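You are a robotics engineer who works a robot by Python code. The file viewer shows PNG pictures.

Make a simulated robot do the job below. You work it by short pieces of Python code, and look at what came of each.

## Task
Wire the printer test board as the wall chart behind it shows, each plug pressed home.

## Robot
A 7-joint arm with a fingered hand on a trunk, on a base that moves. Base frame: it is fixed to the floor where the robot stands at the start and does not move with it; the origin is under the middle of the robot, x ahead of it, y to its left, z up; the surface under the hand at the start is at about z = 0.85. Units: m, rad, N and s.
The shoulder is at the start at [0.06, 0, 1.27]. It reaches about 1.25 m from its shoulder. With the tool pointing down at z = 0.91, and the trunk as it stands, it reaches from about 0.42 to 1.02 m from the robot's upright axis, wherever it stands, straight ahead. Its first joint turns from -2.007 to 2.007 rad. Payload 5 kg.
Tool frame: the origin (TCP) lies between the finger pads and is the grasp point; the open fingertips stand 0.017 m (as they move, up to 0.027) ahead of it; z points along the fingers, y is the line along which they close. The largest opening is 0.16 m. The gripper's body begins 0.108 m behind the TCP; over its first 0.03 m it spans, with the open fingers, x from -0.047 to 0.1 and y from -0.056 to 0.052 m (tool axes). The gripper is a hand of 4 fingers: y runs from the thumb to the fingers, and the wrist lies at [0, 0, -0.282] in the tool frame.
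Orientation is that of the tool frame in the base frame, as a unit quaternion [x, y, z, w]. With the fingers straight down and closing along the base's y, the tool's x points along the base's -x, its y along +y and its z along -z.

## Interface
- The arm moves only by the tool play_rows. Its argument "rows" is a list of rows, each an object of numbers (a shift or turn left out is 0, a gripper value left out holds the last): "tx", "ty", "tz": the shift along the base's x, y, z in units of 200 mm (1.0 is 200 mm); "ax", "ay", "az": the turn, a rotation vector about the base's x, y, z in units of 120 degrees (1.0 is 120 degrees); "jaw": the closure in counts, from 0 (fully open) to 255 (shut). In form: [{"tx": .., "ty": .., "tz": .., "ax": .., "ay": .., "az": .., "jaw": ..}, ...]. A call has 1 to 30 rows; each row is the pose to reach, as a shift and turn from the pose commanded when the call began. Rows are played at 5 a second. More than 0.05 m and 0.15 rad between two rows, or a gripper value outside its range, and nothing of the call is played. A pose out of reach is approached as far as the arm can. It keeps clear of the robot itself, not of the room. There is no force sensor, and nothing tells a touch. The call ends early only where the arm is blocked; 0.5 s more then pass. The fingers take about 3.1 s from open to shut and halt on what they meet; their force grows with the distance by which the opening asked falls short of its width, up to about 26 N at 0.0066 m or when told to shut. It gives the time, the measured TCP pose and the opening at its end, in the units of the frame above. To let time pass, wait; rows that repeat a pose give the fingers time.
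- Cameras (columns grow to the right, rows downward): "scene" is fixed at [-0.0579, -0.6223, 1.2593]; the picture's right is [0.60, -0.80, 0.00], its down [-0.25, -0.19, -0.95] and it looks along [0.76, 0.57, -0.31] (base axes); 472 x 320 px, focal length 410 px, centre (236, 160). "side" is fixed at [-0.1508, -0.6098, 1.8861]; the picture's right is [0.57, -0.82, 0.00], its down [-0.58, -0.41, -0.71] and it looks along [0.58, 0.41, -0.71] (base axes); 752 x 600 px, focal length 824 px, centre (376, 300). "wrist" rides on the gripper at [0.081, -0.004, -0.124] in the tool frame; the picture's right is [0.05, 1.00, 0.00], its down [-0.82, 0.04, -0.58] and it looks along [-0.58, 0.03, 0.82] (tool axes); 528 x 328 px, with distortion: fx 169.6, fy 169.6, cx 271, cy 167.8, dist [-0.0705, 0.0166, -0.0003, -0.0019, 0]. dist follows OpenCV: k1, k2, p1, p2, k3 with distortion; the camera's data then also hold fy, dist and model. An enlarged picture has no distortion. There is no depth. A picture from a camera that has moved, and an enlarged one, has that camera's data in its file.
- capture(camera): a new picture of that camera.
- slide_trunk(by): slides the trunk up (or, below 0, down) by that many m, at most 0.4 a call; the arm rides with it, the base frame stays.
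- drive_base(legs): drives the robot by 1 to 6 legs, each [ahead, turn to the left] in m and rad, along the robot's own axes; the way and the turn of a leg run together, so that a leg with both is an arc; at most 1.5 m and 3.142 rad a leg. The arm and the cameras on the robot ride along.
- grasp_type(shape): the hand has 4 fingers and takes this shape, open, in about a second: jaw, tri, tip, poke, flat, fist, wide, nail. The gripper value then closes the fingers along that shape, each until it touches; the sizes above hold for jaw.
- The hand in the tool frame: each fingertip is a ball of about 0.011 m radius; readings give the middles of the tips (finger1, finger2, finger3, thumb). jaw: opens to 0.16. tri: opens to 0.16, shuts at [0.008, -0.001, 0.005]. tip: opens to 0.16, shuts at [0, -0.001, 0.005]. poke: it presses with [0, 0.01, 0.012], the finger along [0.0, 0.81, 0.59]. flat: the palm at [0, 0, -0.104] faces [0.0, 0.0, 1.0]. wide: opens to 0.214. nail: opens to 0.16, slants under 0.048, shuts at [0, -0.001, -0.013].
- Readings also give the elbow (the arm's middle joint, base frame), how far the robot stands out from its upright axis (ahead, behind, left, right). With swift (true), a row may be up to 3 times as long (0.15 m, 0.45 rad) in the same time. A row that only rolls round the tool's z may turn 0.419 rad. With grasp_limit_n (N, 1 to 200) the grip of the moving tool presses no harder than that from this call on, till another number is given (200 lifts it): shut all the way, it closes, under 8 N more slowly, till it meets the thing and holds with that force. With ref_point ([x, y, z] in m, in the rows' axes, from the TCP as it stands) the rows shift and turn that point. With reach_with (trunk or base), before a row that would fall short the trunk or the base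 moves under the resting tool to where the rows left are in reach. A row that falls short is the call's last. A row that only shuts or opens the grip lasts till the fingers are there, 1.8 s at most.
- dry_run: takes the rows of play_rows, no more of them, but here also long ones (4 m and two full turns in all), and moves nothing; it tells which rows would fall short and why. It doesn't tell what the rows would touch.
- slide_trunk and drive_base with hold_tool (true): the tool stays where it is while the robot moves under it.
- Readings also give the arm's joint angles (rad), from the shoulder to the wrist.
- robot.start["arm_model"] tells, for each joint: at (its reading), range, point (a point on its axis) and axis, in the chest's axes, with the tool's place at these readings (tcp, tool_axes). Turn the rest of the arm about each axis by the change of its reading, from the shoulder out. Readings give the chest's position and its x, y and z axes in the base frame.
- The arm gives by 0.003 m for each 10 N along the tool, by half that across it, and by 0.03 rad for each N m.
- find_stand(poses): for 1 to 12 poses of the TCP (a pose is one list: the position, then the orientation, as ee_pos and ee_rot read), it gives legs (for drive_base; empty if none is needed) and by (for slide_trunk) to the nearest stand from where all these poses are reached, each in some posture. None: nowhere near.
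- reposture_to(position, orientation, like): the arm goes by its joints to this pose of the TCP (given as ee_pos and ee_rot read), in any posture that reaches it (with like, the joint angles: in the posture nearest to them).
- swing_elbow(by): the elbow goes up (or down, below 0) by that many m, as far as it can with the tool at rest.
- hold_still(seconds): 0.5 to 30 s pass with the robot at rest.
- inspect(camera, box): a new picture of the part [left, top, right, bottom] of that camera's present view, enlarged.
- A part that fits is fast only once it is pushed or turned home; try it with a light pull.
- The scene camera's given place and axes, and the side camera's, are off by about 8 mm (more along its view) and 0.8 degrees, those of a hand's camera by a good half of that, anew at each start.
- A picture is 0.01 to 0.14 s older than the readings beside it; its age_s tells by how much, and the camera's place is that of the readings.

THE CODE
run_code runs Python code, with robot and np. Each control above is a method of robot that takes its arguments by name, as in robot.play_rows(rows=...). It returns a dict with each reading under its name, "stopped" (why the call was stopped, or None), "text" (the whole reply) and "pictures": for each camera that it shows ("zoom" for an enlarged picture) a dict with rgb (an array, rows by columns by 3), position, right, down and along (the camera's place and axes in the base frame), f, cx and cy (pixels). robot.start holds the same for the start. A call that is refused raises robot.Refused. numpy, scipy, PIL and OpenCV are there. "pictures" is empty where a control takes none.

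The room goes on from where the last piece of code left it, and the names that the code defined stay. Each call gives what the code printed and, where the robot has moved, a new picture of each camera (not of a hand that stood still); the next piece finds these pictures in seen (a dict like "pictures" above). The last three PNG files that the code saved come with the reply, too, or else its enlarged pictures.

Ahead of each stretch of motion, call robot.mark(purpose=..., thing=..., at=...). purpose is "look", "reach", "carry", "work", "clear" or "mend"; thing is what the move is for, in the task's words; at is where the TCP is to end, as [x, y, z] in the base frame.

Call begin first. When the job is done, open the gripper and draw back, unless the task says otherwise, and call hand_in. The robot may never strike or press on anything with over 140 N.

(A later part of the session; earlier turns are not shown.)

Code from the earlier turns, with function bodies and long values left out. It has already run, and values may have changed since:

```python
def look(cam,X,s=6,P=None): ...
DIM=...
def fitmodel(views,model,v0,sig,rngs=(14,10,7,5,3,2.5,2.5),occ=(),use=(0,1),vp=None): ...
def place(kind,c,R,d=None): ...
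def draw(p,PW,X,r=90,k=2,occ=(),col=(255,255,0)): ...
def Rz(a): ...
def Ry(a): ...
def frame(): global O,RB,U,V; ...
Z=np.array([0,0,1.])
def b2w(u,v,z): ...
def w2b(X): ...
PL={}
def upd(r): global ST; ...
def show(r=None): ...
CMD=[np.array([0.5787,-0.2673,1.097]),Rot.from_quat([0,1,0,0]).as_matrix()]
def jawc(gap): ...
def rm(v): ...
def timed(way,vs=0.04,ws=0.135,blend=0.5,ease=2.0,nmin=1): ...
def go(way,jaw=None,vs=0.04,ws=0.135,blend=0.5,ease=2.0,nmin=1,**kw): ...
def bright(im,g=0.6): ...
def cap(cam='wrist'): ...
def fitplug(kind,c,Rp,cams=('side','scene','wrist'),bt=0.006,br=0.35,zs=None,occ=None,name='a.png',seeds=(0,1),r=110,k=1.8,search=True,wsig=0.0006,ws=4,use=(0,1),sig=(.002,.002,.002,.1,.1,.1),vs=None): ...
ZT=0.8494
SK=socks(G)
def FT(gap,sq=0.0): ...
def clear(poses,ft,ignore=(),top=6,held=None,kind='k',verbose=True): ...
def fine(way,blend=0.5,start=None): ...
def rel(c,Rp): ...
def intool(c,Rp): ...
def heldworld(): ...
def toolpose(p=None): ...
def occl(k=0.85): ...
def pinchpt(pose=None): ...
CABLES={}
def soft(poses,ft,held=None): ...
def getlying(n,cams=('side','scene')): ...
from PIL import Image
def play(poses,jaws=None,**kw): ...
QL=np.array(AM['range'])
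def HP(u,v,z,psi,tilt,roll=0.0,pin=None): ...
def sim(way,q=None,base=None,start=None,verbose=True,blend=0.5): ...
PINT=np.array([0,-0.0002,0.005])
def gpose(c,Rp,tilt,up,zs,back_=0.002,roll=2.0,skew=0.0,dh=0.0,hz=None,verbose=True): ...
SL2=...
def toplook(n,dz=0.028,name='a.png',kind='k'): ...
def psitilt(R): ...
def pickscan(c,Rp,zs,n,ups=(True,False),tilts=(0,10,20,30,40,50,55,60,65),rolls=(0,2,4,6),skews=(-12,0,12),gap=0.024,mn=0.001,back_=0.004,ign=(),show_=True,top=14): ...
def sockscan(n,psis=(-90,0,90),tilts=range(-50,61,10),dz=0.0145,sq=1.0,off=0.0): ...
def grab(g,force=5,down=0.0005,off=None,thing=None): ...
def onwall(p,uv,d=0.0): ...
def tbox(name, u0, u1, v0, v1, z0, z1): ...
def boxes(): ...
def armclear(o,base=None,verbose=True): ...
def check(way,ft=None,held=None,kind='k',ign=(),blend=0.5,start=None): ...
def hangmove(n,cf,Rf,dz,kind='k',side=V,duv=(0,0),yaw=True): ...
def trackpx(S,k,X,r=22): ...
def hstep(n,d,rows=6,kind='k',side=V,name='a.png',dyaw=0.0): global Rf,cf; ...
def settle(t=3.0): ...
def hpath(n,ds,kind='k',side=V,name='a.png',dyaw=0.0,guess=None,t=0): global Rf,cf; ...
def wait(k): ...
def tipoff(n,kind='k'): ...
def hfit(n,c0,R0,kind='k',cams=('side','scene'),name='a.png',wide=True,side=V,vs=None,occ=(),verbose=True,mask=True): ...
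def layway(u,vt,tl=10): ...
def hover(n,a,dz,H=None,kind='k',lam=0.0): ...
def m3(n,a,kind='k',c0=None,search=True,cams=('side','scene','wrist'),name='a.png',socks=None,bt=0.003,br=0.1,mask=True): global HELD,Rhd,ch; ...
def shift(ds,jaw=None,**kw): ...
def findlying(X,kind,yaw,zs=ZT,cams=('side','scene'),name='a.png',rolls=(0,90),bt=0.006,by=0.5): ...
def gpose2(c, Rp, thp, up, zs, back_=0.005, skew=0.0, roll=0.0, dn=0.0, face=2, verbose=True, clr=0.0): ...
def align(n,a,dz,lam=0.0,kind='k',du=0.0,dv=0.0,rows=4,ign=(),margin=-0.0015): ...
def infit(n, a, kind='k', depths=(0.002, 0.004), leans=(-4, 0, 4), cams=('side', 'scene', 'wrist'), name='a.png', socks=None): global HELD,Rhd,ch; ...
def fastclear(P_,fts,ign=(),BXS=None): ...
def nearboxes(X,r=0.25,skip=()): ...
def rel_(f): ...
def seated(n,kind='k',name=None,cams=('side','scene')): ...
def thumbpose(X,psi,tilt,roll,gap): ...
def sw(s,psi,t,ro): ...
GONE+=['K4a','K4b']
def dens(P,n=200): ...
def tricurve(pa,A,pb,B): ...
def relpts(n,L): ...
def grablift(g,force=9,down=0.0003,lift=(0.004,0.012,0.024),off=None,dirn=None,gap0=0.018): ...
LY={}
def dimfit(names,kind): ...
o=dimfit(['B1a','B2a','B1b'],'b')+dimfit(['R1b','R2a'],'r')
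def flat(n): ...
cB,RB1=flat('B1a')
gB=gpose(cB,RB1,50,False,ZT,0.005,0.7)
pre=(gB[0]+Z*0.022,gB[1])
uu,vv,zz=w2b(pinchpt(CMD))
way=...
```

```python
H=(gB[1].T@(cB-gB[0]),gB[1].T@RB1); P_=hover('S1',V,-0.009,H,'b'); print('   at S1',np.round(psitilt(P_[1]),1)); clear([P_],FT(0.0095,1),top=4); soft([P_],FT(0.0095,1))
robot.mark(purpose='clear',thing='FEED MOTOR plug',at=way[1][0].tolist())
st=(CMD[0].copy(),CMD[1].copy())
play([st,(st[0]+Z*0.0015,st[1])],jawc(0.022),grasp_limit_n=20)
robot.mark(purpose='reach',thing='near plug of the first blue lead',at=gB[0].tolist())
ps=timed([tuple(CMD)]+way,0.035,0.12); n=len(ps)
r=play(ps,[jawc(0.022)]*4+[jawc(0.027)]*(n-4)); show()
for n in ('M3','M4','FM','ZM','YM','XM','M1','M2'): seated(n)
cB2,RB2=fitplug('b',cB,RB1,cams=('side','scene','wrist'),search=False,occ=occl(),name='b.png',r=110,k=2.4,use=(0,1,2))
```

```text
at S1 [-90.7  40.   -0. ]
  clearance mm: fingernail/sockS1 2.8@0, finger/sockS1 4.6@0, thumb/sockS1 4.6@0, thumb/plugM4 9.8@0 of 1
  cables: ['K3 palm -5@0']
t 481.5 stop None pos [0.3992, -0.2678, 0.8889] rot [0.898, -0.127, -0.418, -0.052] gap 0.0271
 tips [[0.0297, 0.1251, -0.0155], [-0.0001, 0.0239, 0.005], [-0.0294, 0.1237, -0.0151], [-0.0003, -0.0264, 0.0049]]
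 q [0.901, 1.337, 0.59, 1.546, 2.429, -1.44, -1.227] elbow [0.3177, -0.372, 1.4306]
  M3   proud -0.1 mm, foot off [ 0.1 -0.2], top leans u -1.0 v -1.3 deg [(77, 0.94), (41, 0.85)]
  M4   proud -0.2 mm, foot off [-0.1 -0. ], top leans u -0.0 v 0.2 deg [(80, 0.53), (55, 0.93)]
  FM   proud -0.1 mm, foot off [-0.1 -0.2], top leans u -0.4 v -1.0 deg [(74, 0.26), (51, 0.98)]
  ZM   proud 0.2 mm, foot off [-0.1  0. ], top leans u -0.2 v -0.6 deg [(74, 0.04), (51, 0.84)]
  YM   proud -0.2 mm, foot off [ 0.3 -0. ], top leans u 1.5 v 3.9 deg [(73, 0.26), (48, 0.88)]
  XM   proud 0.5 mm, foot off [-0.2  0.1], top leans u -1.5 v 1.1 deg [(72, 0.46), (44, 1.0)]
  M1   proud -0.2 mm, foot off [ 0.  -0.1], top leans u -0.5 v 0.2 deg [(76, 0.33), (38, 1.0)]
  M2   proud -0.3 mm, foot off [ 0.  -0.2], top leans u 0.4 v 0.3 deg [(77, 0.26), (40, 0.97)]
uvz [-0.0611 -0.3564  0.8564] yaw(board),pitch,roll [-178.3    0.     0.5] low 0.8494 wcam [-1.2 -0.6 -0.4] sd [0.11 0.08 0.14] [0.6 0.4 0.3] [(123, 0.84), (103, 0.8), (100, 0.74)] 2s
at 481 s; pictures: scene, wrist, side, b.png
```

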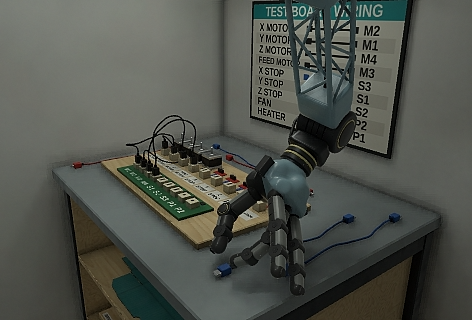

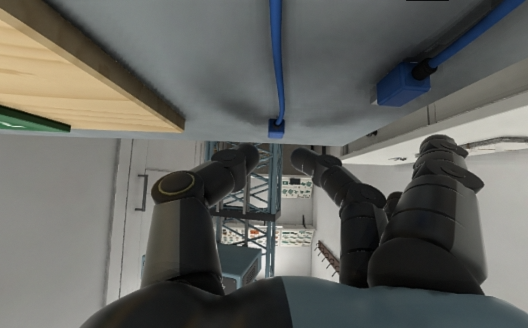

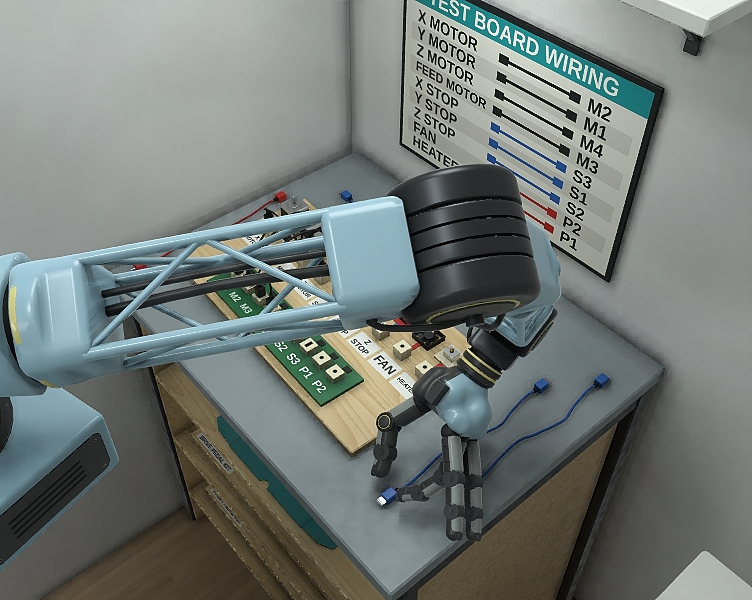

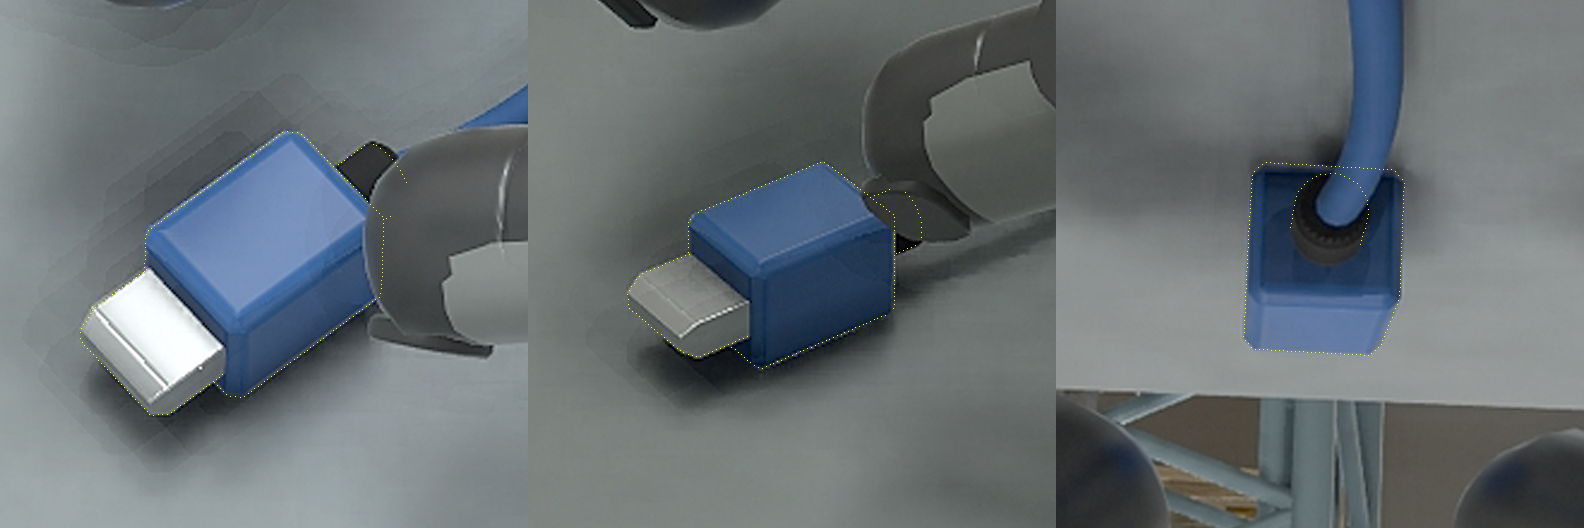

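```python
gB=gpose(cB,RB1,50,False,ZT,0.0042,0.7); GONE+=['B1a']
robot.mark(purpose='reach',thing='near plug of the first blue lead',at=gB[0].tolist())
HELD=(gB[1].T@(cB-gB[0]),gB[1].T@RB1)
grablift(gB,6.5,down=0.0008,lift=(0.004,0.012,0.026))
ch,Rhd=heldworld()
ch,Rhd=fitplug('b',ch,Rhd,cams=('side','scene','wrist'),search=True,occ=occl(),name='b.png',r=110,k=2.4,use=(0,1,2),bt=0.003,br=0.15,seeds=(0,)); rel(ch,Rhd); HELD=intool(ch,Rhd)
P_=hover('S1',V,-0.009,HELD,'b'); print('   at S1',np.round(psitilt(P_[1]),1),((P_[0]+P_[1]@PINT-SK['S1'])@RB*1e3).round(1))
```

```text
pinch 14.4 mm over surface, 7.5 over plug axis; lowest {'finger': np.float64(0.7), 'thumb': np.float64(-0.0), 'idle': np.float64(-5.9)} thetap 50
  off [ 0.9 -0.9  0. ]
  at grasp rel. plan [-0.2  0.2  0.1] in tool [-0.2 -0.2  0. ]
t 484.7 stop None pos [0.3976, -0.2664, 0.8934] rot [0.899, -0.126, -0.417, -0.052] gap 0.0142
 tips [[0.0295, 0.1025, 0.0013], [0.0003, 0.0154, 0.0057], [-0.0297, 0.0987, 0.0035], [0.0001, -0.0198, 0.003]]
 q [0.897, 1.325, 0.585, 1.559, 2.438, -1.431, -1.23] elbow [0.3168, -0.3704, 1.433]
scores [np.float64(0.468)]
uvz [-0.062  -0.3532  0.881 ] yaw(board),pitch,roll [-178.6   -5.     0.1] low 0.8734 wcam [-0.6 -0.3 -0.2] sd [0.14 0.12 0.17] [1.1 0.4 0.4] [(106, 0.65), (79, 0.56), (103, 0.45)] 11s
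  finger, thumb in plug frame [-3.  17.7  8.7] [ -4.6 -17.5  10.4]
   at S1 [-90.5  45.1   0.2] [-2.1  9.3 13.2]
at 485 s; pictures: scene, wrist, side, b.png
```

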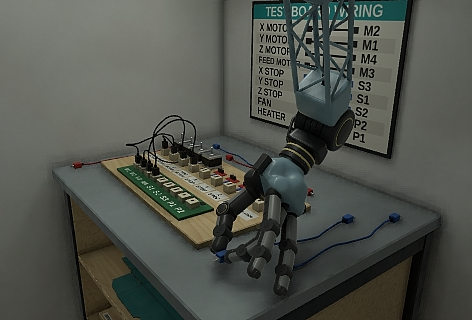

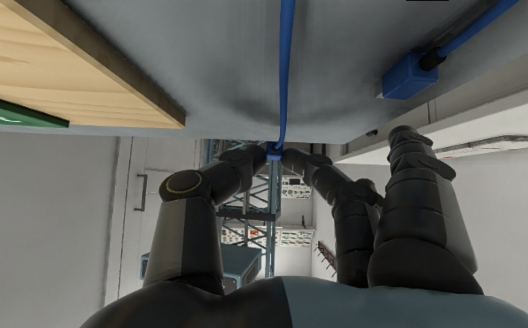

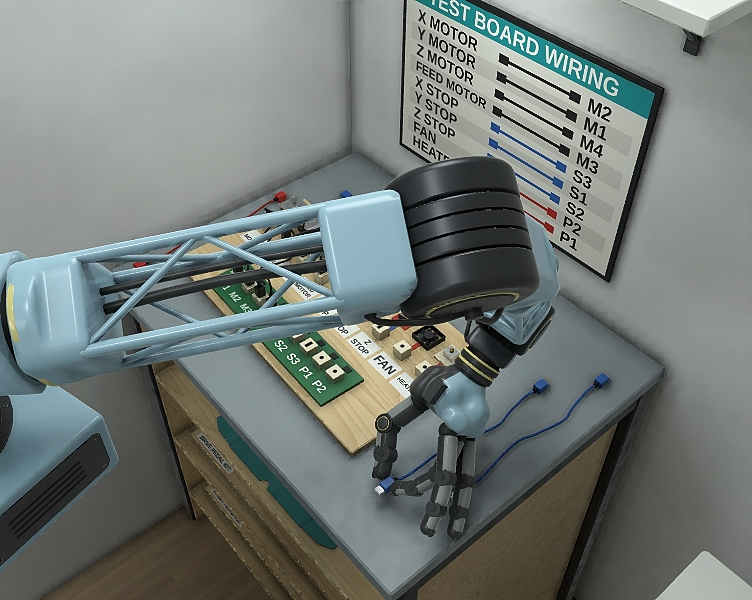

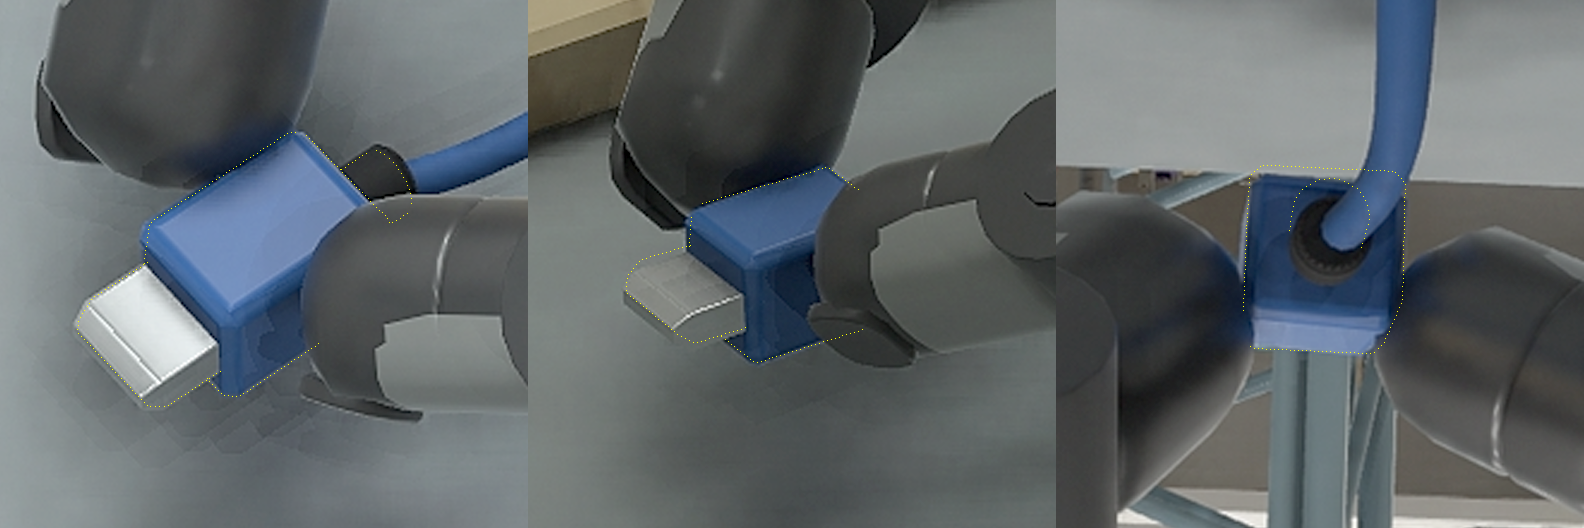

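```python
cap('wrist'); c0,R0=ch.copy(),Rhd.copy(); vs=[look(cm,ch,6 if cm!='wrist' else 4) for cm in ('side','scene','wrist')]
for pit in (0,5,10):
    c_,R_=fitplug('b',c0+Z*0.001,R0@Ry(np.radians(pit)),vs=vs,search=False,occ=occl(),name='b%d.png'%pit,r=110,k=2.4,use=(0,1,2),wsig=0.001); rel(c_,R_)
```

```text
uvz [-0.062  -0.3532  0.881 ] yaw(board),pitch,roll [-178.5   -5.1    0.1] low 0.8733 wcam [-0.7 -0.4 -0.3] sd [0.15 0.12 0.18] [1.1 0.4 0.4] [(106, 0.67), (79, 0.53), (103, 0.43)] 2s
  finger, thumb in plug frame [-2.9 17.7  8.8] [ -4.6 -17.5  10.5]
uvz [-0.062  -0.353   0.8809] yaw(board),pitch,roll [-179.9   -1.1    2. ] low 0.8736 wcam [-0.7 -0.9 -0.8] sd [0.13 0.1  0.16] [0.9 0.4 0.3] [(110, 0.62), (78, 0.73), (99, 0.65)] 2s
  finger, thumb in plug frame [-3.9 18.1  8. ] [ -4.9 -17.1  10.8]
uvz [-0.062  -0.353   0.8809] yaw(board),pitch,roll [-180.    -0.9    2.2] low 0.8736 wcam [-0.6 -0.9 -0.7] sd [0.13 0.1  0.16] [1.  0.4 0.3] [(110, 0.62), (77, 0.73), (98, 0.64)] 2s
  finger, thumb in plug frame [-3.9 18.1  7.9] [ -4.9 -17.1  10.8]
at 485 s; pictures: b0.png, b5.png, b10.png
```

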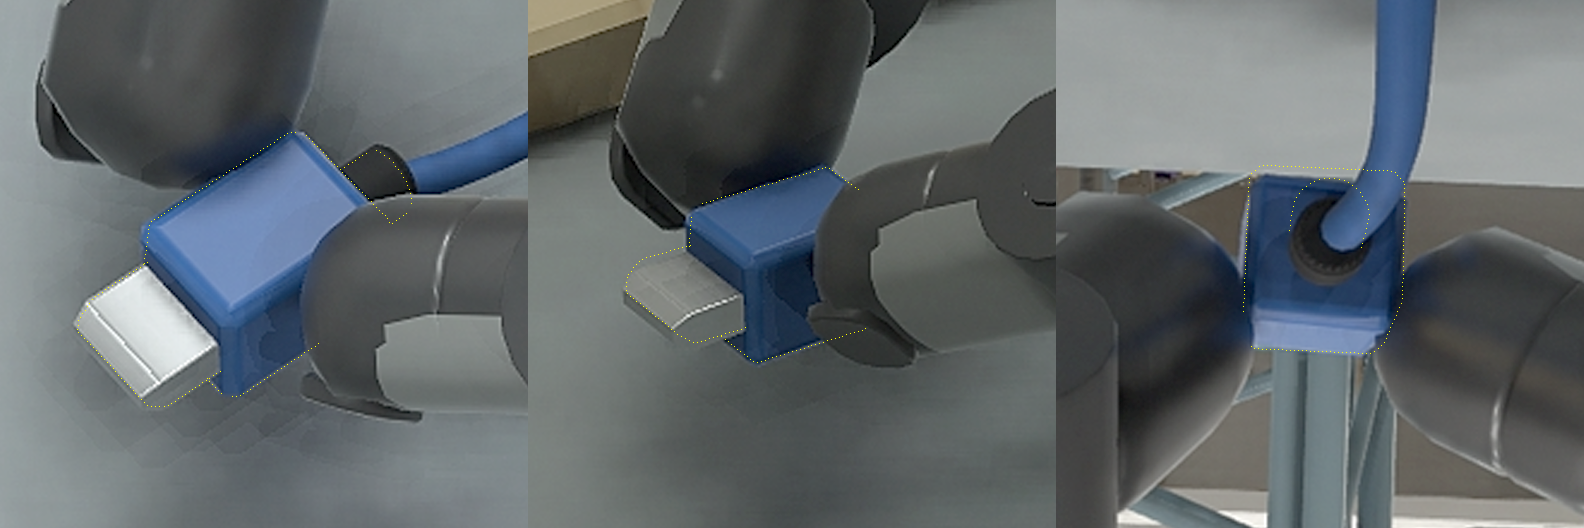

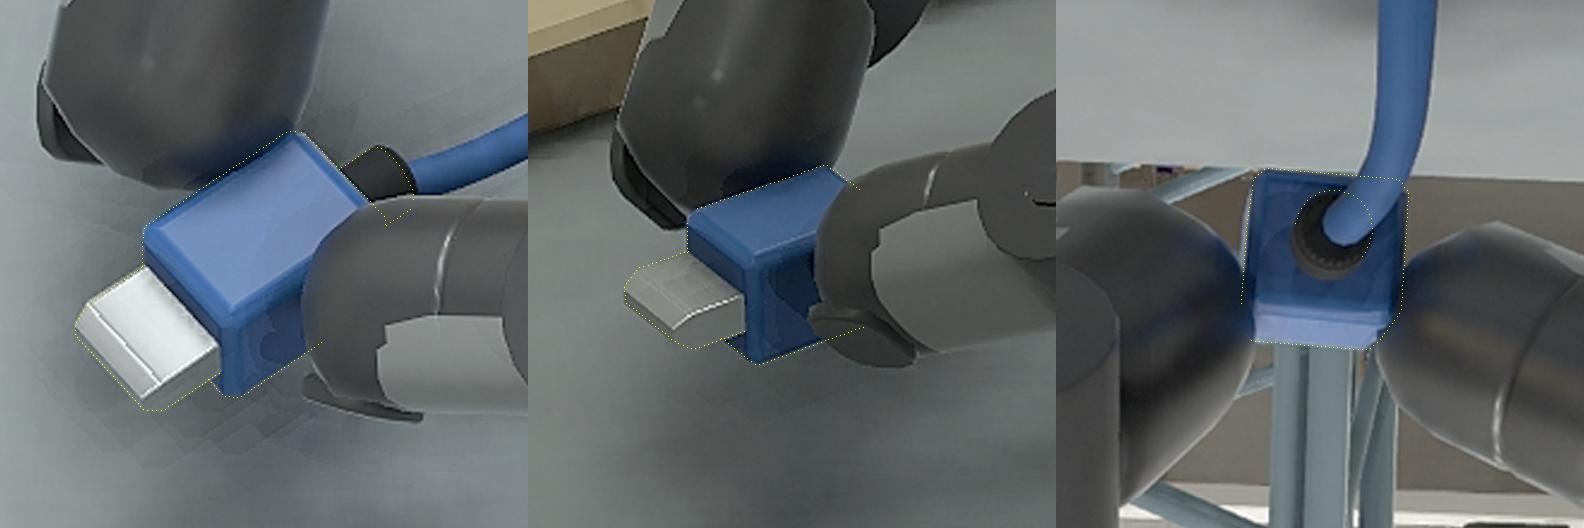

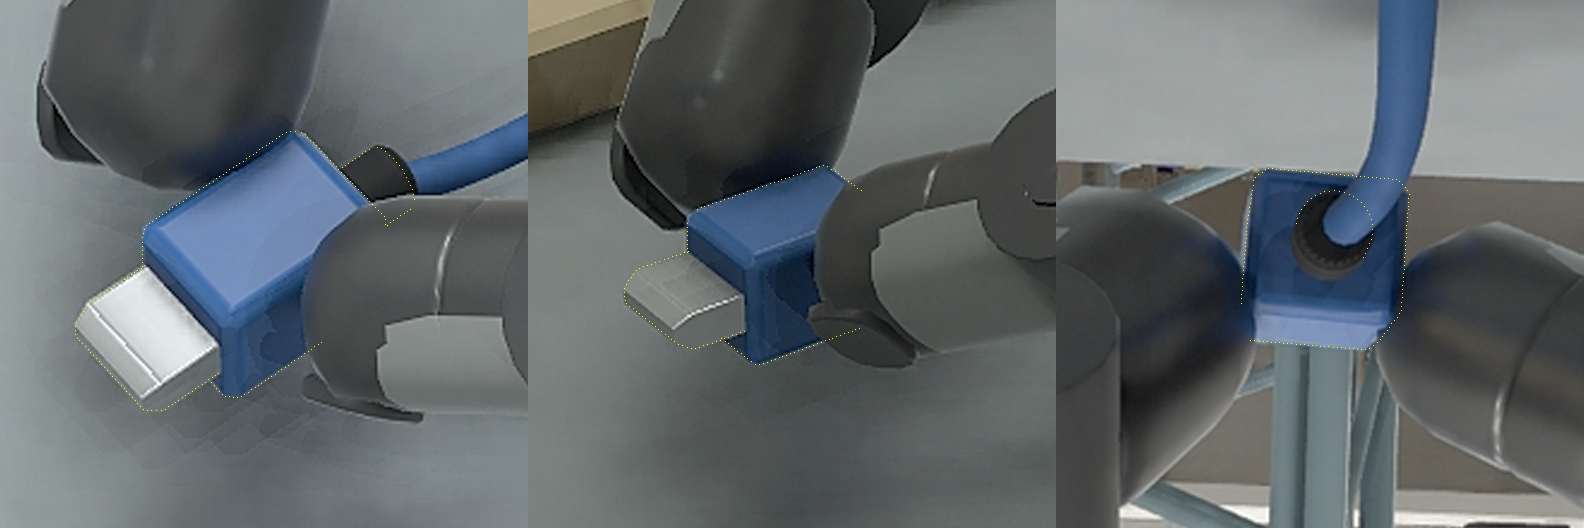

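```python
ch,Rhd=c_,R_; HELD=intool(ch,Rhd)
def trail(way,f0,thp,verbose=True,L0=0.318):
    f=np.array(f0,float); T=[]
    for p,R in fine(way,0.5):
        q=w2b(p+R@PINT); a=R@HELD[1][:,0]; pit=np.degrees(np.arcsin(-a[2])); h=q[2]-ZT-0.01
        L=L0-0.068*max(0,pit/90)**1.5; r=np.sqrt(max(L*L-h*h,0.055**2)); d=q[:2]-f; n=np.linalg.norm(d)
        if n>r: f=q[:2]-d/n*r
        T.append(np.r_[q,f,np.degrees(np.arctan2(*(f-q[:2])[::-1]))])
    T=np.array(T)
    if verbose:
        for t in T[np.linspace(0,len(T)-1,12).astype(int)]: print('   ',t.round(3))
    return T
Ph=hover('S1',V,0.008,HELD,'b'); print(np.round(psitilt(Ph[1]),1))
way=[HP(-0.06,-0.355,1.0,0,-46,1,PINT),HP(-0.09,-0.35,1.11,-12,-42,1,PINT),HP(-0.165,-0.32,1.155,-38,-38,1,PINT),HP(-0.19,-0.245,1.16,-70,-35,1,PINT),HP(-0.165,-0.15,1.15,-92,-28,1,PINT),HP(-0.125,-0.08,1.09,-98,-8,1,PINT),HP(-0.07,-0.03,1.01,-97,18,1,PINT),(Ph[0]+Z*0.025-U*0.012-V*0.006,rm(U*np.radians(5))@Ph[1]),Ph]
print(np.round(psitilt(way[-2][1]),1))
T=trail(way,(0.254,-0.349),50)
print(check(way,held=HELD,kind='b'))
```

```text
[-88.4  41.1   1.6]
[-88.3  36.1   1.4]
    [-0.058 -0.355  0.895  0.254 -0.349  1.179]
    [-0.06  -0.355  0.966  0.239 -0.349  1.104]
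    [-0.072 -0.353  1.043  0.187 -0.35   0.652]
    [-0.102 -0.345  1.113  0.087 -0.35  -1.496]
    [ -0.157  -0.317   1.149  -0.035  -0.338 -10.098]
    [ -0.182  -0.269   1.158  -0.098  -0.317 -29.985]
    [ -0.179  -0.204   1.156  -0.127  -0.289 -58.202]
    [ -0.155  -0.135   1.134  -0.135  -0.271 -81.308]
    [ -0.124  -0.083   1.088  -0.135  -0.271 -93.345]
    [  -0.086   -0.045    1.033   -0.133   -0.261 -102.258]
    [  -0.043   -0.014    0.977   -0.126   -0.238 -110.224]
    [  -0.003    0.009    0.916   -0.113   -0.208 -116.889]
  clearance mm: HELD/sockS1 8.0@141, thumb/plugM4 11.6@141, thumbDIP/stubM4 12.5@140, thumb/stubM4 12.6@140, finger/plugM4 15.8@141, idle/table 15.9@0 of 142
  cables: ['K3 thumbprox -12@135', 'K4 thumbprox -12@134']
  sim end [-0.28  1.08  0.13  1.7   2.36 -1.04  1.27] err 0.0000 margin j5 0.02 maxstep 0.21 elbow Vt -0.36..0.24
  arm clearance mm: wristj/leftwall 91@48, wristj/shelf 128@11, wristj/bracketR 166@8 of 49
  dry 25 rows: every row is in reach
(0.008, 0.0913, True)
at 485 s; pictures: scene, wrist, side
```

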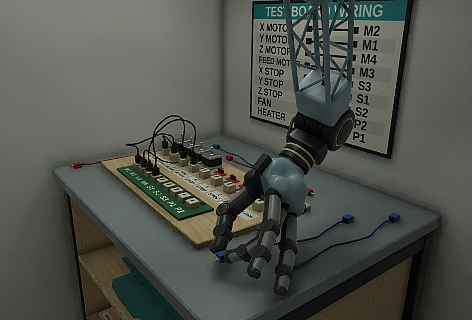

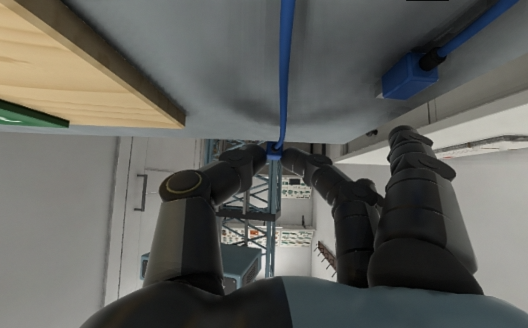

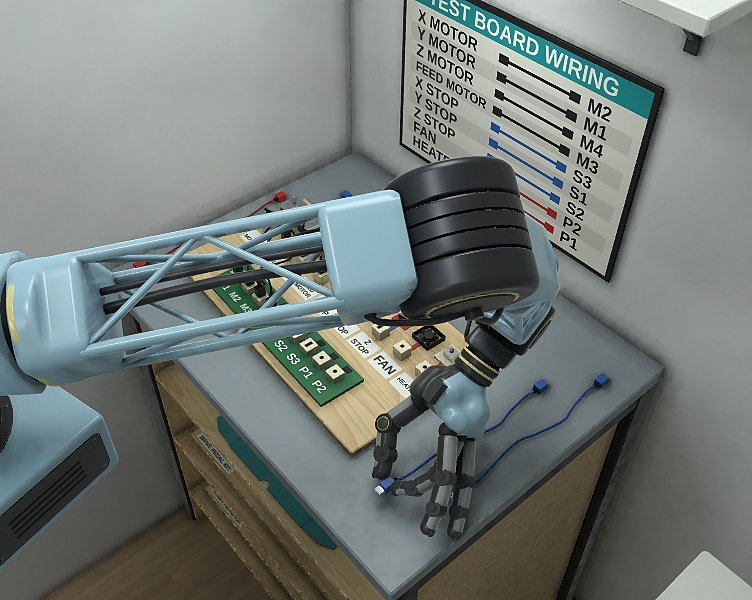

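```python
o=sim(way); print(o[::4,:7].round(2)); print(QL)
def mk(tl,ps,du=0.0,dz=0.0):
    P=[(-0.06,-0.355,1.0),(-0.09,-0.35,1.11+dz),(-0.165+du,-0.32,1.155+dz),(-0.19+du,-0.245,1.16+dz),(-0.165+du/2,-0.15,1.15+dz),(-0.125,-0.08,1.09),(-0.07,-0.03,1.01)]
    return [HP(*p,s,t,1,PINT) for p,s,t in zip(P,ps,tl)]+way[-2:]
for tl,ps_ in [((-46,-42,-38,-35,-28,-8,18),(-10,-35,-65,-88,-95,-98,-97)),((-46,-44,-42,-40,-30,-8,18),(-15,-45,-75,-92,-96,-98,-97)),((-40,-28,-18,-12,-8,0,18),(0,-12,-38,-70,-92,-98,-97)),((-40,-28,-18,-12,-8,0,18),(-8,-30,-55,-80,-92,-98,-97))]:
    w_=mk(tl,ps_); o=sim(w_); print(o[::6,4].round(2))
```

```text
sim end [-0.28  1.08  0.13  1.7   2.36 -1.04  1.27] err 0.0000 margin j5 0.02 maxstep 0.21 elbow Vt -0.36..0.24
[[ 0.91  1.29  0.6   1.59  2.45 -1.43 -1.22]
 [ 0.97  1.14  0.65  1.71  2.5  -1.43 -1.2 ]
 [ 1.06  0.98  0.71  1.82  2.6  -1.41 -1.15]
 [ 1.19  0.81  0.76  1.96  2.75 -1.32 -1.06]
 [ 1.4   0.75  0.91  2.12  2.83 -1.2  -0.86]
 [ 1.61  0.78  1.11  2.25  2.83 -1.06 -0.58]
 [ 1.72  0.78  1.23  2.38  2.84 -0.86 -0.3 ]
 [ 1.68  0.71  1.29  2.5   2.84 -0.59  0.04]
 [ 1.24  0.51  1.07  2.53  2.83 -0.33  0.44]
 [ 0.48  0.47  0.53  2.42  2.65 -0.34  0.91]
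 [ 0.06  0.63  0.29  2.22  2.49 -0.55  1.21]
 [-0.15  0.84  0.19  1.98  2.4  -0.8   1.29]
 [-0.28  1.08  0.13  1.7   2.36 -1.04  1.27]]
[[-1.9548  1.9548]
 [-0.3142  2.7053]
 [-2.5656  2.5656]
 [ 0.0349  2.5656]
 [-2.8623  2.8623]
 [-2.0071  2.0071]
 [-3.002   3.002 ]]
  sim end [-0.26  1.08  0.15  1.7   2.34 -1.06  1.29] err 0.0063 margin j5 0.02 maxstep 0.21 elbow Vt -0.38..0.23
[2.46 2.64 2.83 2.84 2.84 2.83 2.57 2.4 ]
  sim end [-0.26  1.08  0.16  1.7   2.34 -1.06  1.29] err 0.0104 margin j5 0.02 maxstep 0.20 elbow Vt -0.41..0.23
[2.47 2.69 2.83 2.83 2.84 2.81 2.56 2.4 ]
  sim end [-0.19  1.1   0.25  1.7   2.26 -1.11  1.34] err 0.0004 margin j4 0.02 maxstep 0.15 elbow Vt -0.29..0.21
[2.44 2.5  2.66 2.83 2.83 2.82 2.47 2.31]
  sim end [-0.18  1.1   0.27  1.7   2.24 -1.12  1.35] err 0.0035 margin j4 0.02 maxstep 0.15 elbow Vt -0.31..0.20
[2.45 2.58 2.76 2.84 2.84 2.69 2.38 2.26]
at 485 s; pictures: none, as the robot has not moved
```

```python
def mk2(L): return [HP(*x,1,PINT) for x in L]+way[-2:]
VAR={
'a':[(-0.04,-0.355,1.0,0,-40),(-0.03,-0.345,1.12,-15,-28),(-0.08,-0.31,1.185,-45,-15),(-0.135,-0.24,1.185,-80,-8),(-0.14,-0.15,1.15,-92,0),(-0.12,-0.08,1.08,-98,10),(-0.07,-0.03,1.005,-97,24)],
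'b':[(-0.04,-0.355,1.0,0,-44),(-0.04,-0.345,1.12,-10,-38),(-0.10,-0.32,1.185,-30,-32),(-0.15,-0.25,1.185,-55,-25),(-0.15,-0.16,1.15,-80,-12),(-0.12,-0.08,1.08,-95,5),(-0.07,-0.03,1.005,-97,24)],
'c':[(-0.04,-0.355,1.0,0,-35),(-0.03,-0.345,1.11,-15,-15),(-0.08,-0.31,1.165,-45,0),(-0.135,-0.24,1.165,-80,10),(-0.14,-0.15,1.13,-92,15),(-0.12,-0.08,1.07,-98,20),(-0.07,-0.03,1.0,-97,28)],
}
for k,L in VAR.items():
    print(k); w_=mk2(L); o=sim(w_); print(o[::5,[0,2,3,4]].round(2).T); T=trail(w_,(0.254,-0.349),50,False); print(T[::12,3:5].round(3).T)
```

```text
a
  sim end [-0.12  1.11  0.34  1.7   2.18 -1.16  1.39] err 0.0000 margin j5 0.02 maxstep 0.16 elbow Vt -0.29..0.18
[[ 0.91  1.    1.12  1.23  1.36  1.48  1.14  0.54  0.19 -0.02]
 [ 0.6   0.69  0.78  0.83  0.96  1.12  0.99  0.66  0.49  0.4 ]
 [ 1.6   1.75  1.87  2.05  2.22  2.37  2.47  2.4   2.19  1.9 ]
 [ 2.44  2.49  2.62  2.76  2.83  2.83  2.77  2.44  2.29  2.21]]
[[ 0.254  0.253  0.223  0.153 -0.    -0.044 -0.083 -0.117 -0.126 -0.126 -0.126 -0.126 -0.125]
 [-0.349 -0.349 -0.349 -0.349 -0.334 -0.319 -0.29  -0.239 -0.206 -0.206 -0.206 -0.206 -0.204]]
b
  sim end [-0.2   1.09  0.23  1.7   2.27 -1.1   1.33] err 0.0000 margin j5 0.02 maxstep 0.17 elbow Vt -0.29..0.21
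[[ 0.91  0.97  1.07  1.23  1.5   1.51  1.09  0.34 -0.   -0.17]
 [ 0.6   0.67  0.75  0.83  1.11  1.2   0.96  0.49  0.33  0.25]
 [ 1.59  1.69  1.79  1.99  2.21  2.39  2.48  2.36  2.08  1.78]
 [ 2.45  2.51  2.64  2.83  2.83  2.84  2.78  2.46  2.35  2.27]]
[[ 0.254  0.253  0.222  0.15  -0.009 -0.081 -0.121 -0.135 -0.135 -0.135 -0.135 -0.127]
 [-0.349 -0.349 -0.349 -0.349 -0.336 -0.313 -0.269 -0.235 -0.235 -0.235 -0.235 -0.219]]
c
  sim end [-0.13  1.11  0.34  1.7   2.19 -1.16  1.38] err 0.0000 margin j4 0.09 maxstep 0.16 elbow Vt -0.29..0.18
[[ 0.92  1.03  1.16  1.22  1.16  0.97  0.64  0.33  0.12 -0.03]
 [ 0.6   0.7   0.8   0.83  0.79  0.69  0.62  0.54  0.46  0.39]
 [ 1.61  1.82  2.01  2.19  2.35  2.45  2.47  2.36  2.15  1.89]
 [ 2.44  2.45  2.52  2.6   2.66  2.62  2.48  2.36  2.29  2.22]]
[[ 0.254  0.252  0.219  0.14   0.005 -0.046 -0.085 -0.118 -0.124 -0.124 -0.124 -0.124]
 [-0.349 -0.349 -0.35  -0.348 -0.334 -0.317 -0.288 -0.236 -0.217 -0.217 -0.217 -0.217]]
at 485 s; pictures: none, as the robot has not moved
```

```python
L=[(-0.05,-0.355,0.99,0,-36),(-0.06,-0.35,1.09,-10,-20),(-0.115,-0.325,1.14,-35,-8),(-0.165,-0.255,1.145,-65,3),(-0.158,-0.16,1.125,-88,12),(-0.125,-0.085,1.065,-98,19),(-0.07,-0.03,0.995,-97,28)]
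w_=mk2(L); T=trail(w_,(0.254,-0.349),50); print(check(w_,held=HELD,kind='b')); print(sim(w_)[::4,[0,2,3,4]].round(2).T)
```

```text
[-0.057 -0.355  0.895  0.254 -0.349  1.18 ]
    [-0.052 -0.355  0.966  0.245 -0.349  1.113]
    [-0.055 -0.353  1.037  0.2   -0.35   0.625]
    [-0.075 -0.343  1.102  0.107 -0.349 -1.892]
    [ -0.117  -0.317   1.136  -0.013  -0.337 -10.817]
    [ -0.15   -0.274   1.143  -0.095  -0.306 -30.565]
    [ -0.162  -0.211   1.136  -0.131  -0.272 -62.72 ]
    [ -0.151  -0.146   1.112  -0.135  -0.261 -82.121]
    [ -0.124  -0.09    1.066  -0.135  -0.261 -93.554]
    [  -0.089   -0.049    1.02    -0.134   -0.259 -102.113]
    [  -0.047   -0.016    0.973   -0.128   -0.237 -110.049]
    [  -0.003    0.009    0.916   -0.114   -0.207 -117.316]
  clearance mm: HELD/sockS1 8.0@135, thumb/plugM4 11.6@135, thumbDIP/stubM4 12.5@134, thumb/stubM4 12.6@134, finger/plugM4 15.8@135, idle/table 16.1@0 of 136
  cables: ['K3 thumbprox -13@129', 'K4 thumbprox -12@128']
  sim end [-0.15  1.11  0.3   1.7   2.22 -1.14  1.37] err 0.0023 margin j4 0.02 maxstep 0.17 elbow Vt -0.29..0.19
  arm clearance mm: wristj/leftwall 91@46, wristj/shelf 140@9, wristj/bracketR 188@5 of 47
  dry 24 rows: every row is in reach
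(0.008, 0.0913, True)
  sim end [-0.15  1.11  0.3   1.7   2.22 -1.14  1.37] err 0.0023 margin j4 0.02 maxstep 0.17 elbow Vt -0.29..0.19
[[ 0.92  1.01  1.14  1.25  1.29  1.22  1.    0.67  0.35  0.15  0.02 -0.09]
 [ 0.6   0.68  0.77  0.83  0.85  0.81  0.72  0.61  0.51  0.44  0.38  0.34]
 [ 1.61  1.81  2.    2.17  2.32  2.45  2.54  2.54  2.43  2.26  2.05  1.84]
 [ 2.44  2.44  2.49  2.57  2.65  2.7   2.66  2.49  2.38  2.33  2.29  2.23]]
at 485 s; pictures: scene, wrist, side
```

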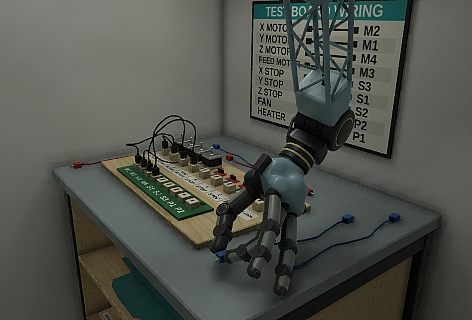

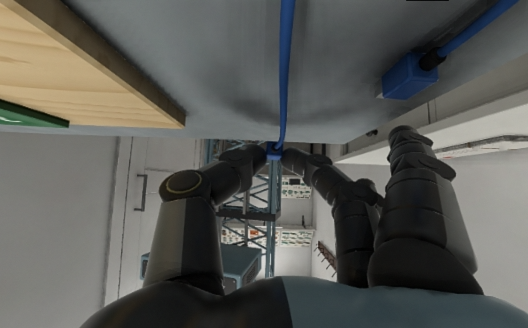

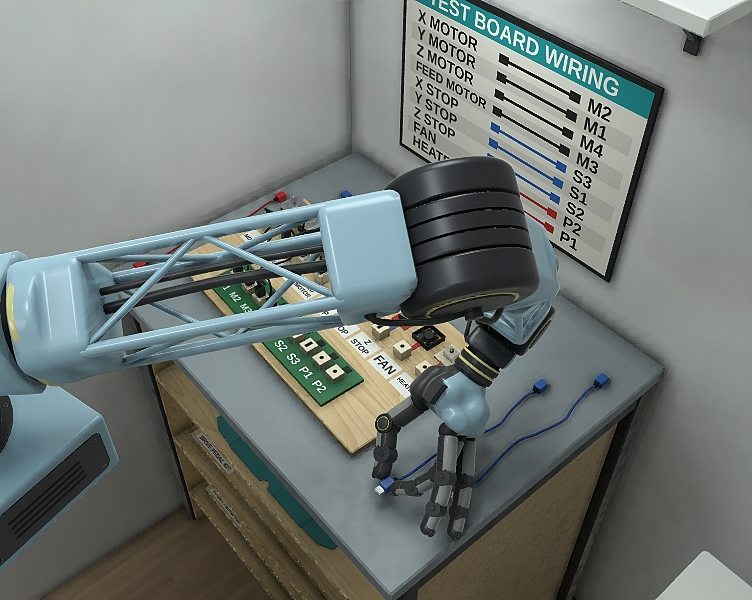

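```python
L=[(-0.05,-0.355,0.99,0,-36,1),(-0.06,-0.35,1.09,-10,-22,2),(-0.115,-0.325,1.14,-35,-12,6),(-0.162,-0.255,1.145,-65,-3,11),(-0.156,-0.16,1.125,-88,8,12),(-0.125,-0.085,1.065,-98,18,7),(-0.07,-0.03,0.995,-97,28,2)]
Ph=hover('S1',V,0.010,HELD,'b')
w_=[HP(*x,PINT) for x in L]+[way[-2],Ph]; ck=check(w_,held=HELD,kind='b'); print(ck); assert ck[0]>0.005 and ck[2]
robot.mark(purpose='carry',thing='blue lead plug to S1',at=Ph[0].tolist())
r=go(w_,255,vs=0.033,ws=0.11,grasp_limit_n=6.5); show(); GONE+=['B1b']
m3('S1',V,'b',bt=0.005,br=0.2)
```

```text
clearance mm: HELD/sockS1 10.0@133, thumb/plugM4 12.7@133, thumb/stubM4 12.8@132, thumbDIP/stubM4 13.4@132, idle/table 16.1@0, finger/plugM4 16.7@133 of 134
  cables: ['K3 thumbprox -12@127', 'K4 thumbprox -13@126']
  sim end [-0.2   1.09  0.24  1.7   2.27 -1.1   1.33] err 0.0000 margin j5 0.13 maxstep 0.14 elbow Vt -0.29..0.21
  arm clearance mm: wristj/leftwall 91@45, wristj/shelf 135@9, wristj/bracketR 187@5 of 46
  dry 23 rows: every row is in reach
(0.01, 0.0913, True)
t 491.2 stop None pos [0.5575, 0.0713, 0.9227] rot [-0.57, 0.742, -0.202, -0.289] gap 0.0126
 tips [[0.03, 0.0999, 0.0026], [0.0003, 0.0154, 0.0057], [-0.0296, 0.0978, 0.003], [0.0001, -0.0198, 0.003]]
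 q [-0.068, 1.14, 0.419, 1.695, 2.124, -1.216, 1.419] elbow [0.4612, 0.0499, 1.5257]
  wrist fix [0.42 0.25 0.41] [-0.07 -0.01  0.07] {'S3': 0.08, 'XS': 0.02, 'P1': 0.06}
scores [np.float64(0.539)]
uvz [-0.0005  0.0032  0.9128] yaw(board),pitch,roll [81.  82.8 -6.4] low 0.8937 wcam [-0.1 -0.1  0. ] sd [0.08 0.07 0.11] [0.5 0.3 0.2] [(97, 0.84), (76, 0.83), (153, 0.59)] 11s
  tip - slot (u,v,z) mm [-0.15  5.56  8.34] side tilt -0.8 twist 2.6 lean 7.1 hand tilt 41.1
  finger, thumb in plug frame [-4.8 17.7  6.5] [ -4.6 -17.3  11.2]
at 491 s; pictures: scene, wrist, side, a.png
```

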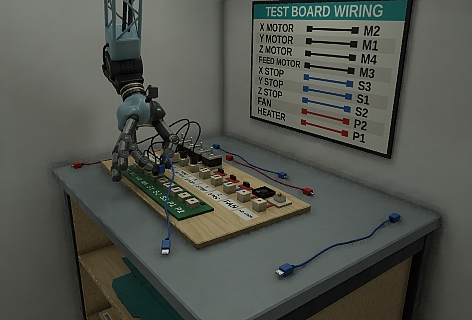

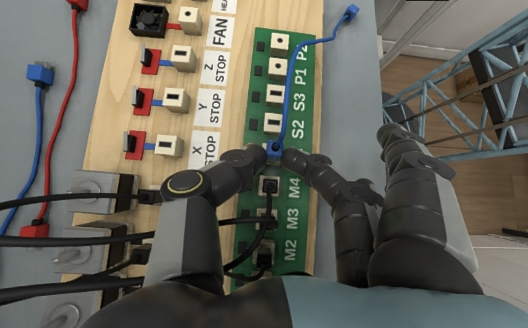

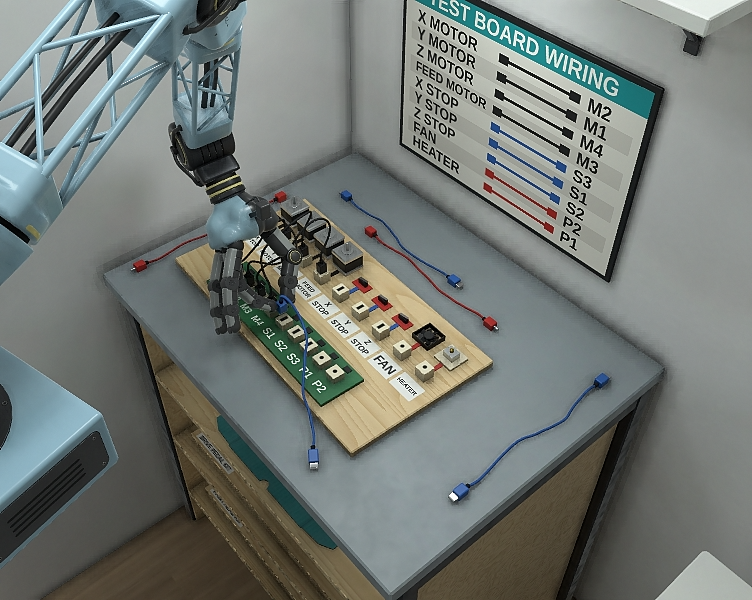

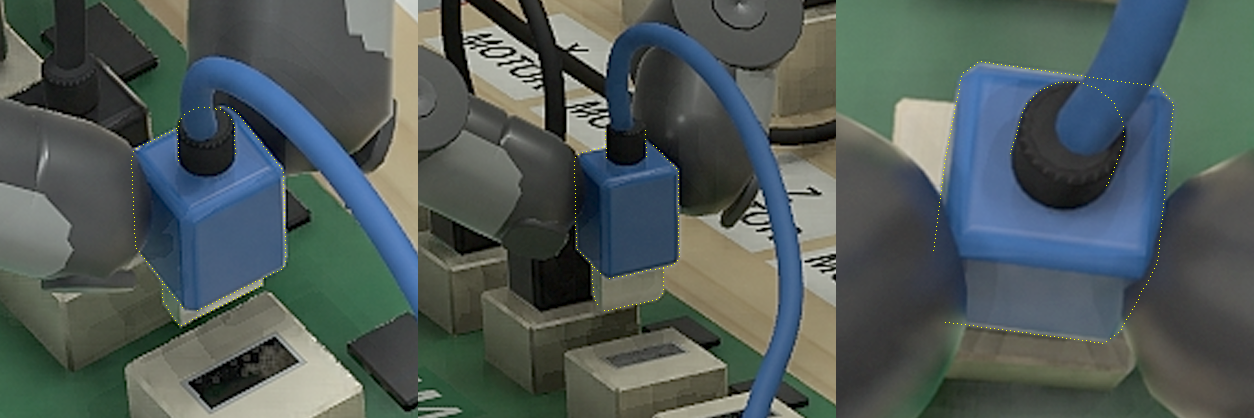

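```python
robot.mark(purpose='carry',thing='blue lead plug into S1',at=(CMD[0]-Z*0.01).tolist())
align('S1',V,0.0022,0.0,'b'); show()
m3('S1',V,'b',search=False)
clear([toolpose(),(toolpose()[0]-Z*0.012,toolpose()[1])],np.array(ST['fingertips']),top=5)
```

```text
clearance mm: thumb/plugM4 9.0@5, thumb/stubM4 12.0@0, thumbDIP/stubM4 12.5@5, thumbDIP/plugM4 13.4@5 of 6
t 492.9 stop None pos [0.555, 0.0683, 0.9158] rot [-0.573, 0.709, -0.238, -0.335] gap 0.0125
 tips [[0.0297, 0.1096, -0.0036], [0.0003, 0.0154, 0.0057], [-0.0299, 0.1095, -0.0042], [0.0001, -0.0198, 0.003]]
 q [-0.129, 1.194, 0.382, 1.639, 2.114, -1.318, 1.396] elbow [0.4687, 0.0781, 1.4987]
  wrist fix [-0.93  0.6   1.  ] [-0.09 -0.04 -0.12] {'XS': 0.03, 'YS': 0.04}
uvz [-0.0008 -0.0014  0.9069] yaw(board),pitch,roll [ 48.1  88.6 -42.8] low 0.8878 wcam [-0.1 -0.1  0. ] sd [0.07 0.07 0.1 ] [0.5 0.3 0.2] [(102, 0.8), (78, 0.79), (155, 0.66)] 3s
  tip - slot (u,v,z) mm [-0.5  -1.09  2.29] side tilt -1.0 twist -0.8 lean 1.1 hand tilt 48.1
  finger, thumb in plug frame [-5.1 17.5  7. ] [ -4.4 -17.5  11.2]
  clearance mm: thumb/sockS1 3.0@1, finger/sockS1 5.8@1, fingernail/sockS1 6.4@1, thumb/plugM4 6.9@1, thumbDIP/plugM4 7.4@1 of 2
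at 493 s; pictures: scene, wrist, side, a.png
```

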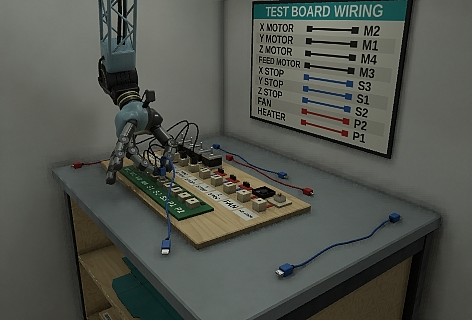

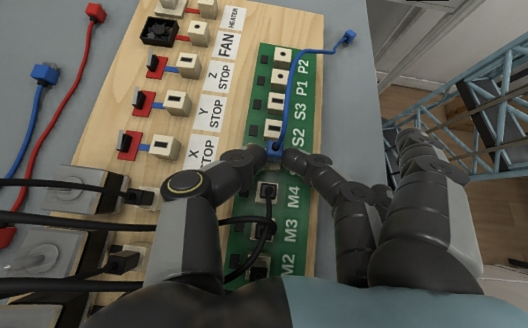

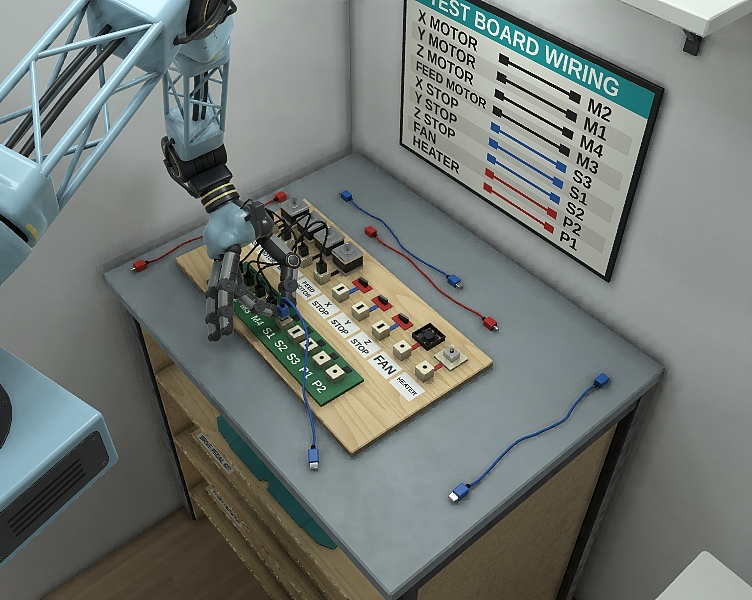

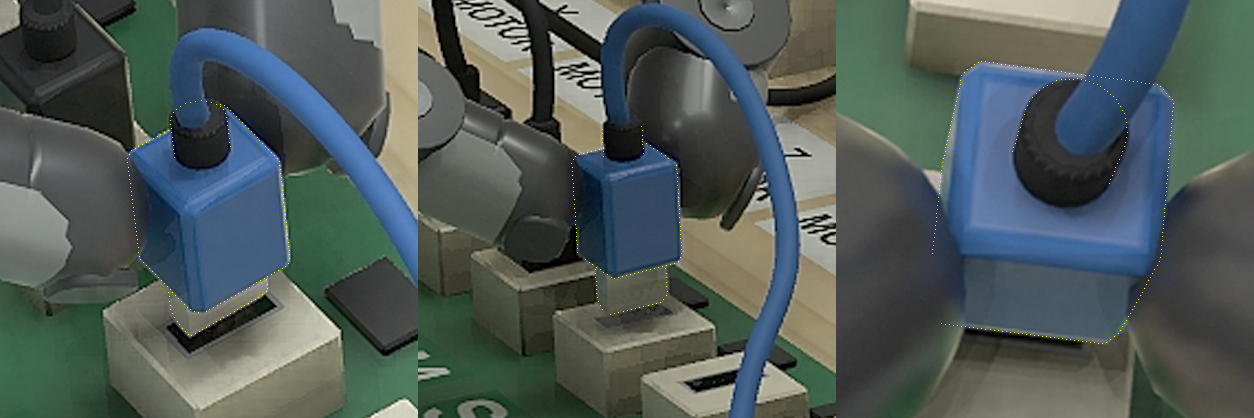

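```python
r=shift([(0.6,0.9,-0.5),(0.7,1.0,-2.0),(0.7,0.8,-3.8),(0.7,0.3,-5.4),(0.7,-0.2,-6.6)]); show()
ch=ch-Z*0.005
infit('S1',V,'b',depths=(0.001,0.003),leans=(-4,0,4))
```

```text
t 494.3 stop None pos [0.5564, 0.0682, 0.9102] rot [-0.574, 0.709, -0.238, -0.334] gap 0.0117
 tips [[0.0295, 0.1049, -0.0005], [0.0003, 0.0154, 0.0057], [-0.0299, 0.1058, -0.0012], [-0.0005, -0.0195, 0.0032]]
 q [-0.131, 1.204, 0.38, 1.63, 2.11, -1.314, 1.395] elbow [0.4685, 0.0792, 1.4924]
  wrist fix [-0.48  0.06  0.27] [-0.07 -0.02  0.03] {'XS': 0.02, 'YS': 0.02}
  tip - slot (u,v,z) mm [ 0.56  0.23 -2.36] side tilt -0.7 twist -0.8 lean 2.4 hand tilt 48.1
   [(73, 0.88), (57, 0.77), (157, 0.66)] [211, 211, 210, 202, 189, 166]
  finger, thumb in plug frame [-3.9 17.1  6.5] [ -2.8 -17.6  10.9]
at 494 s; pictures: scene, wrist, side, a.png
```

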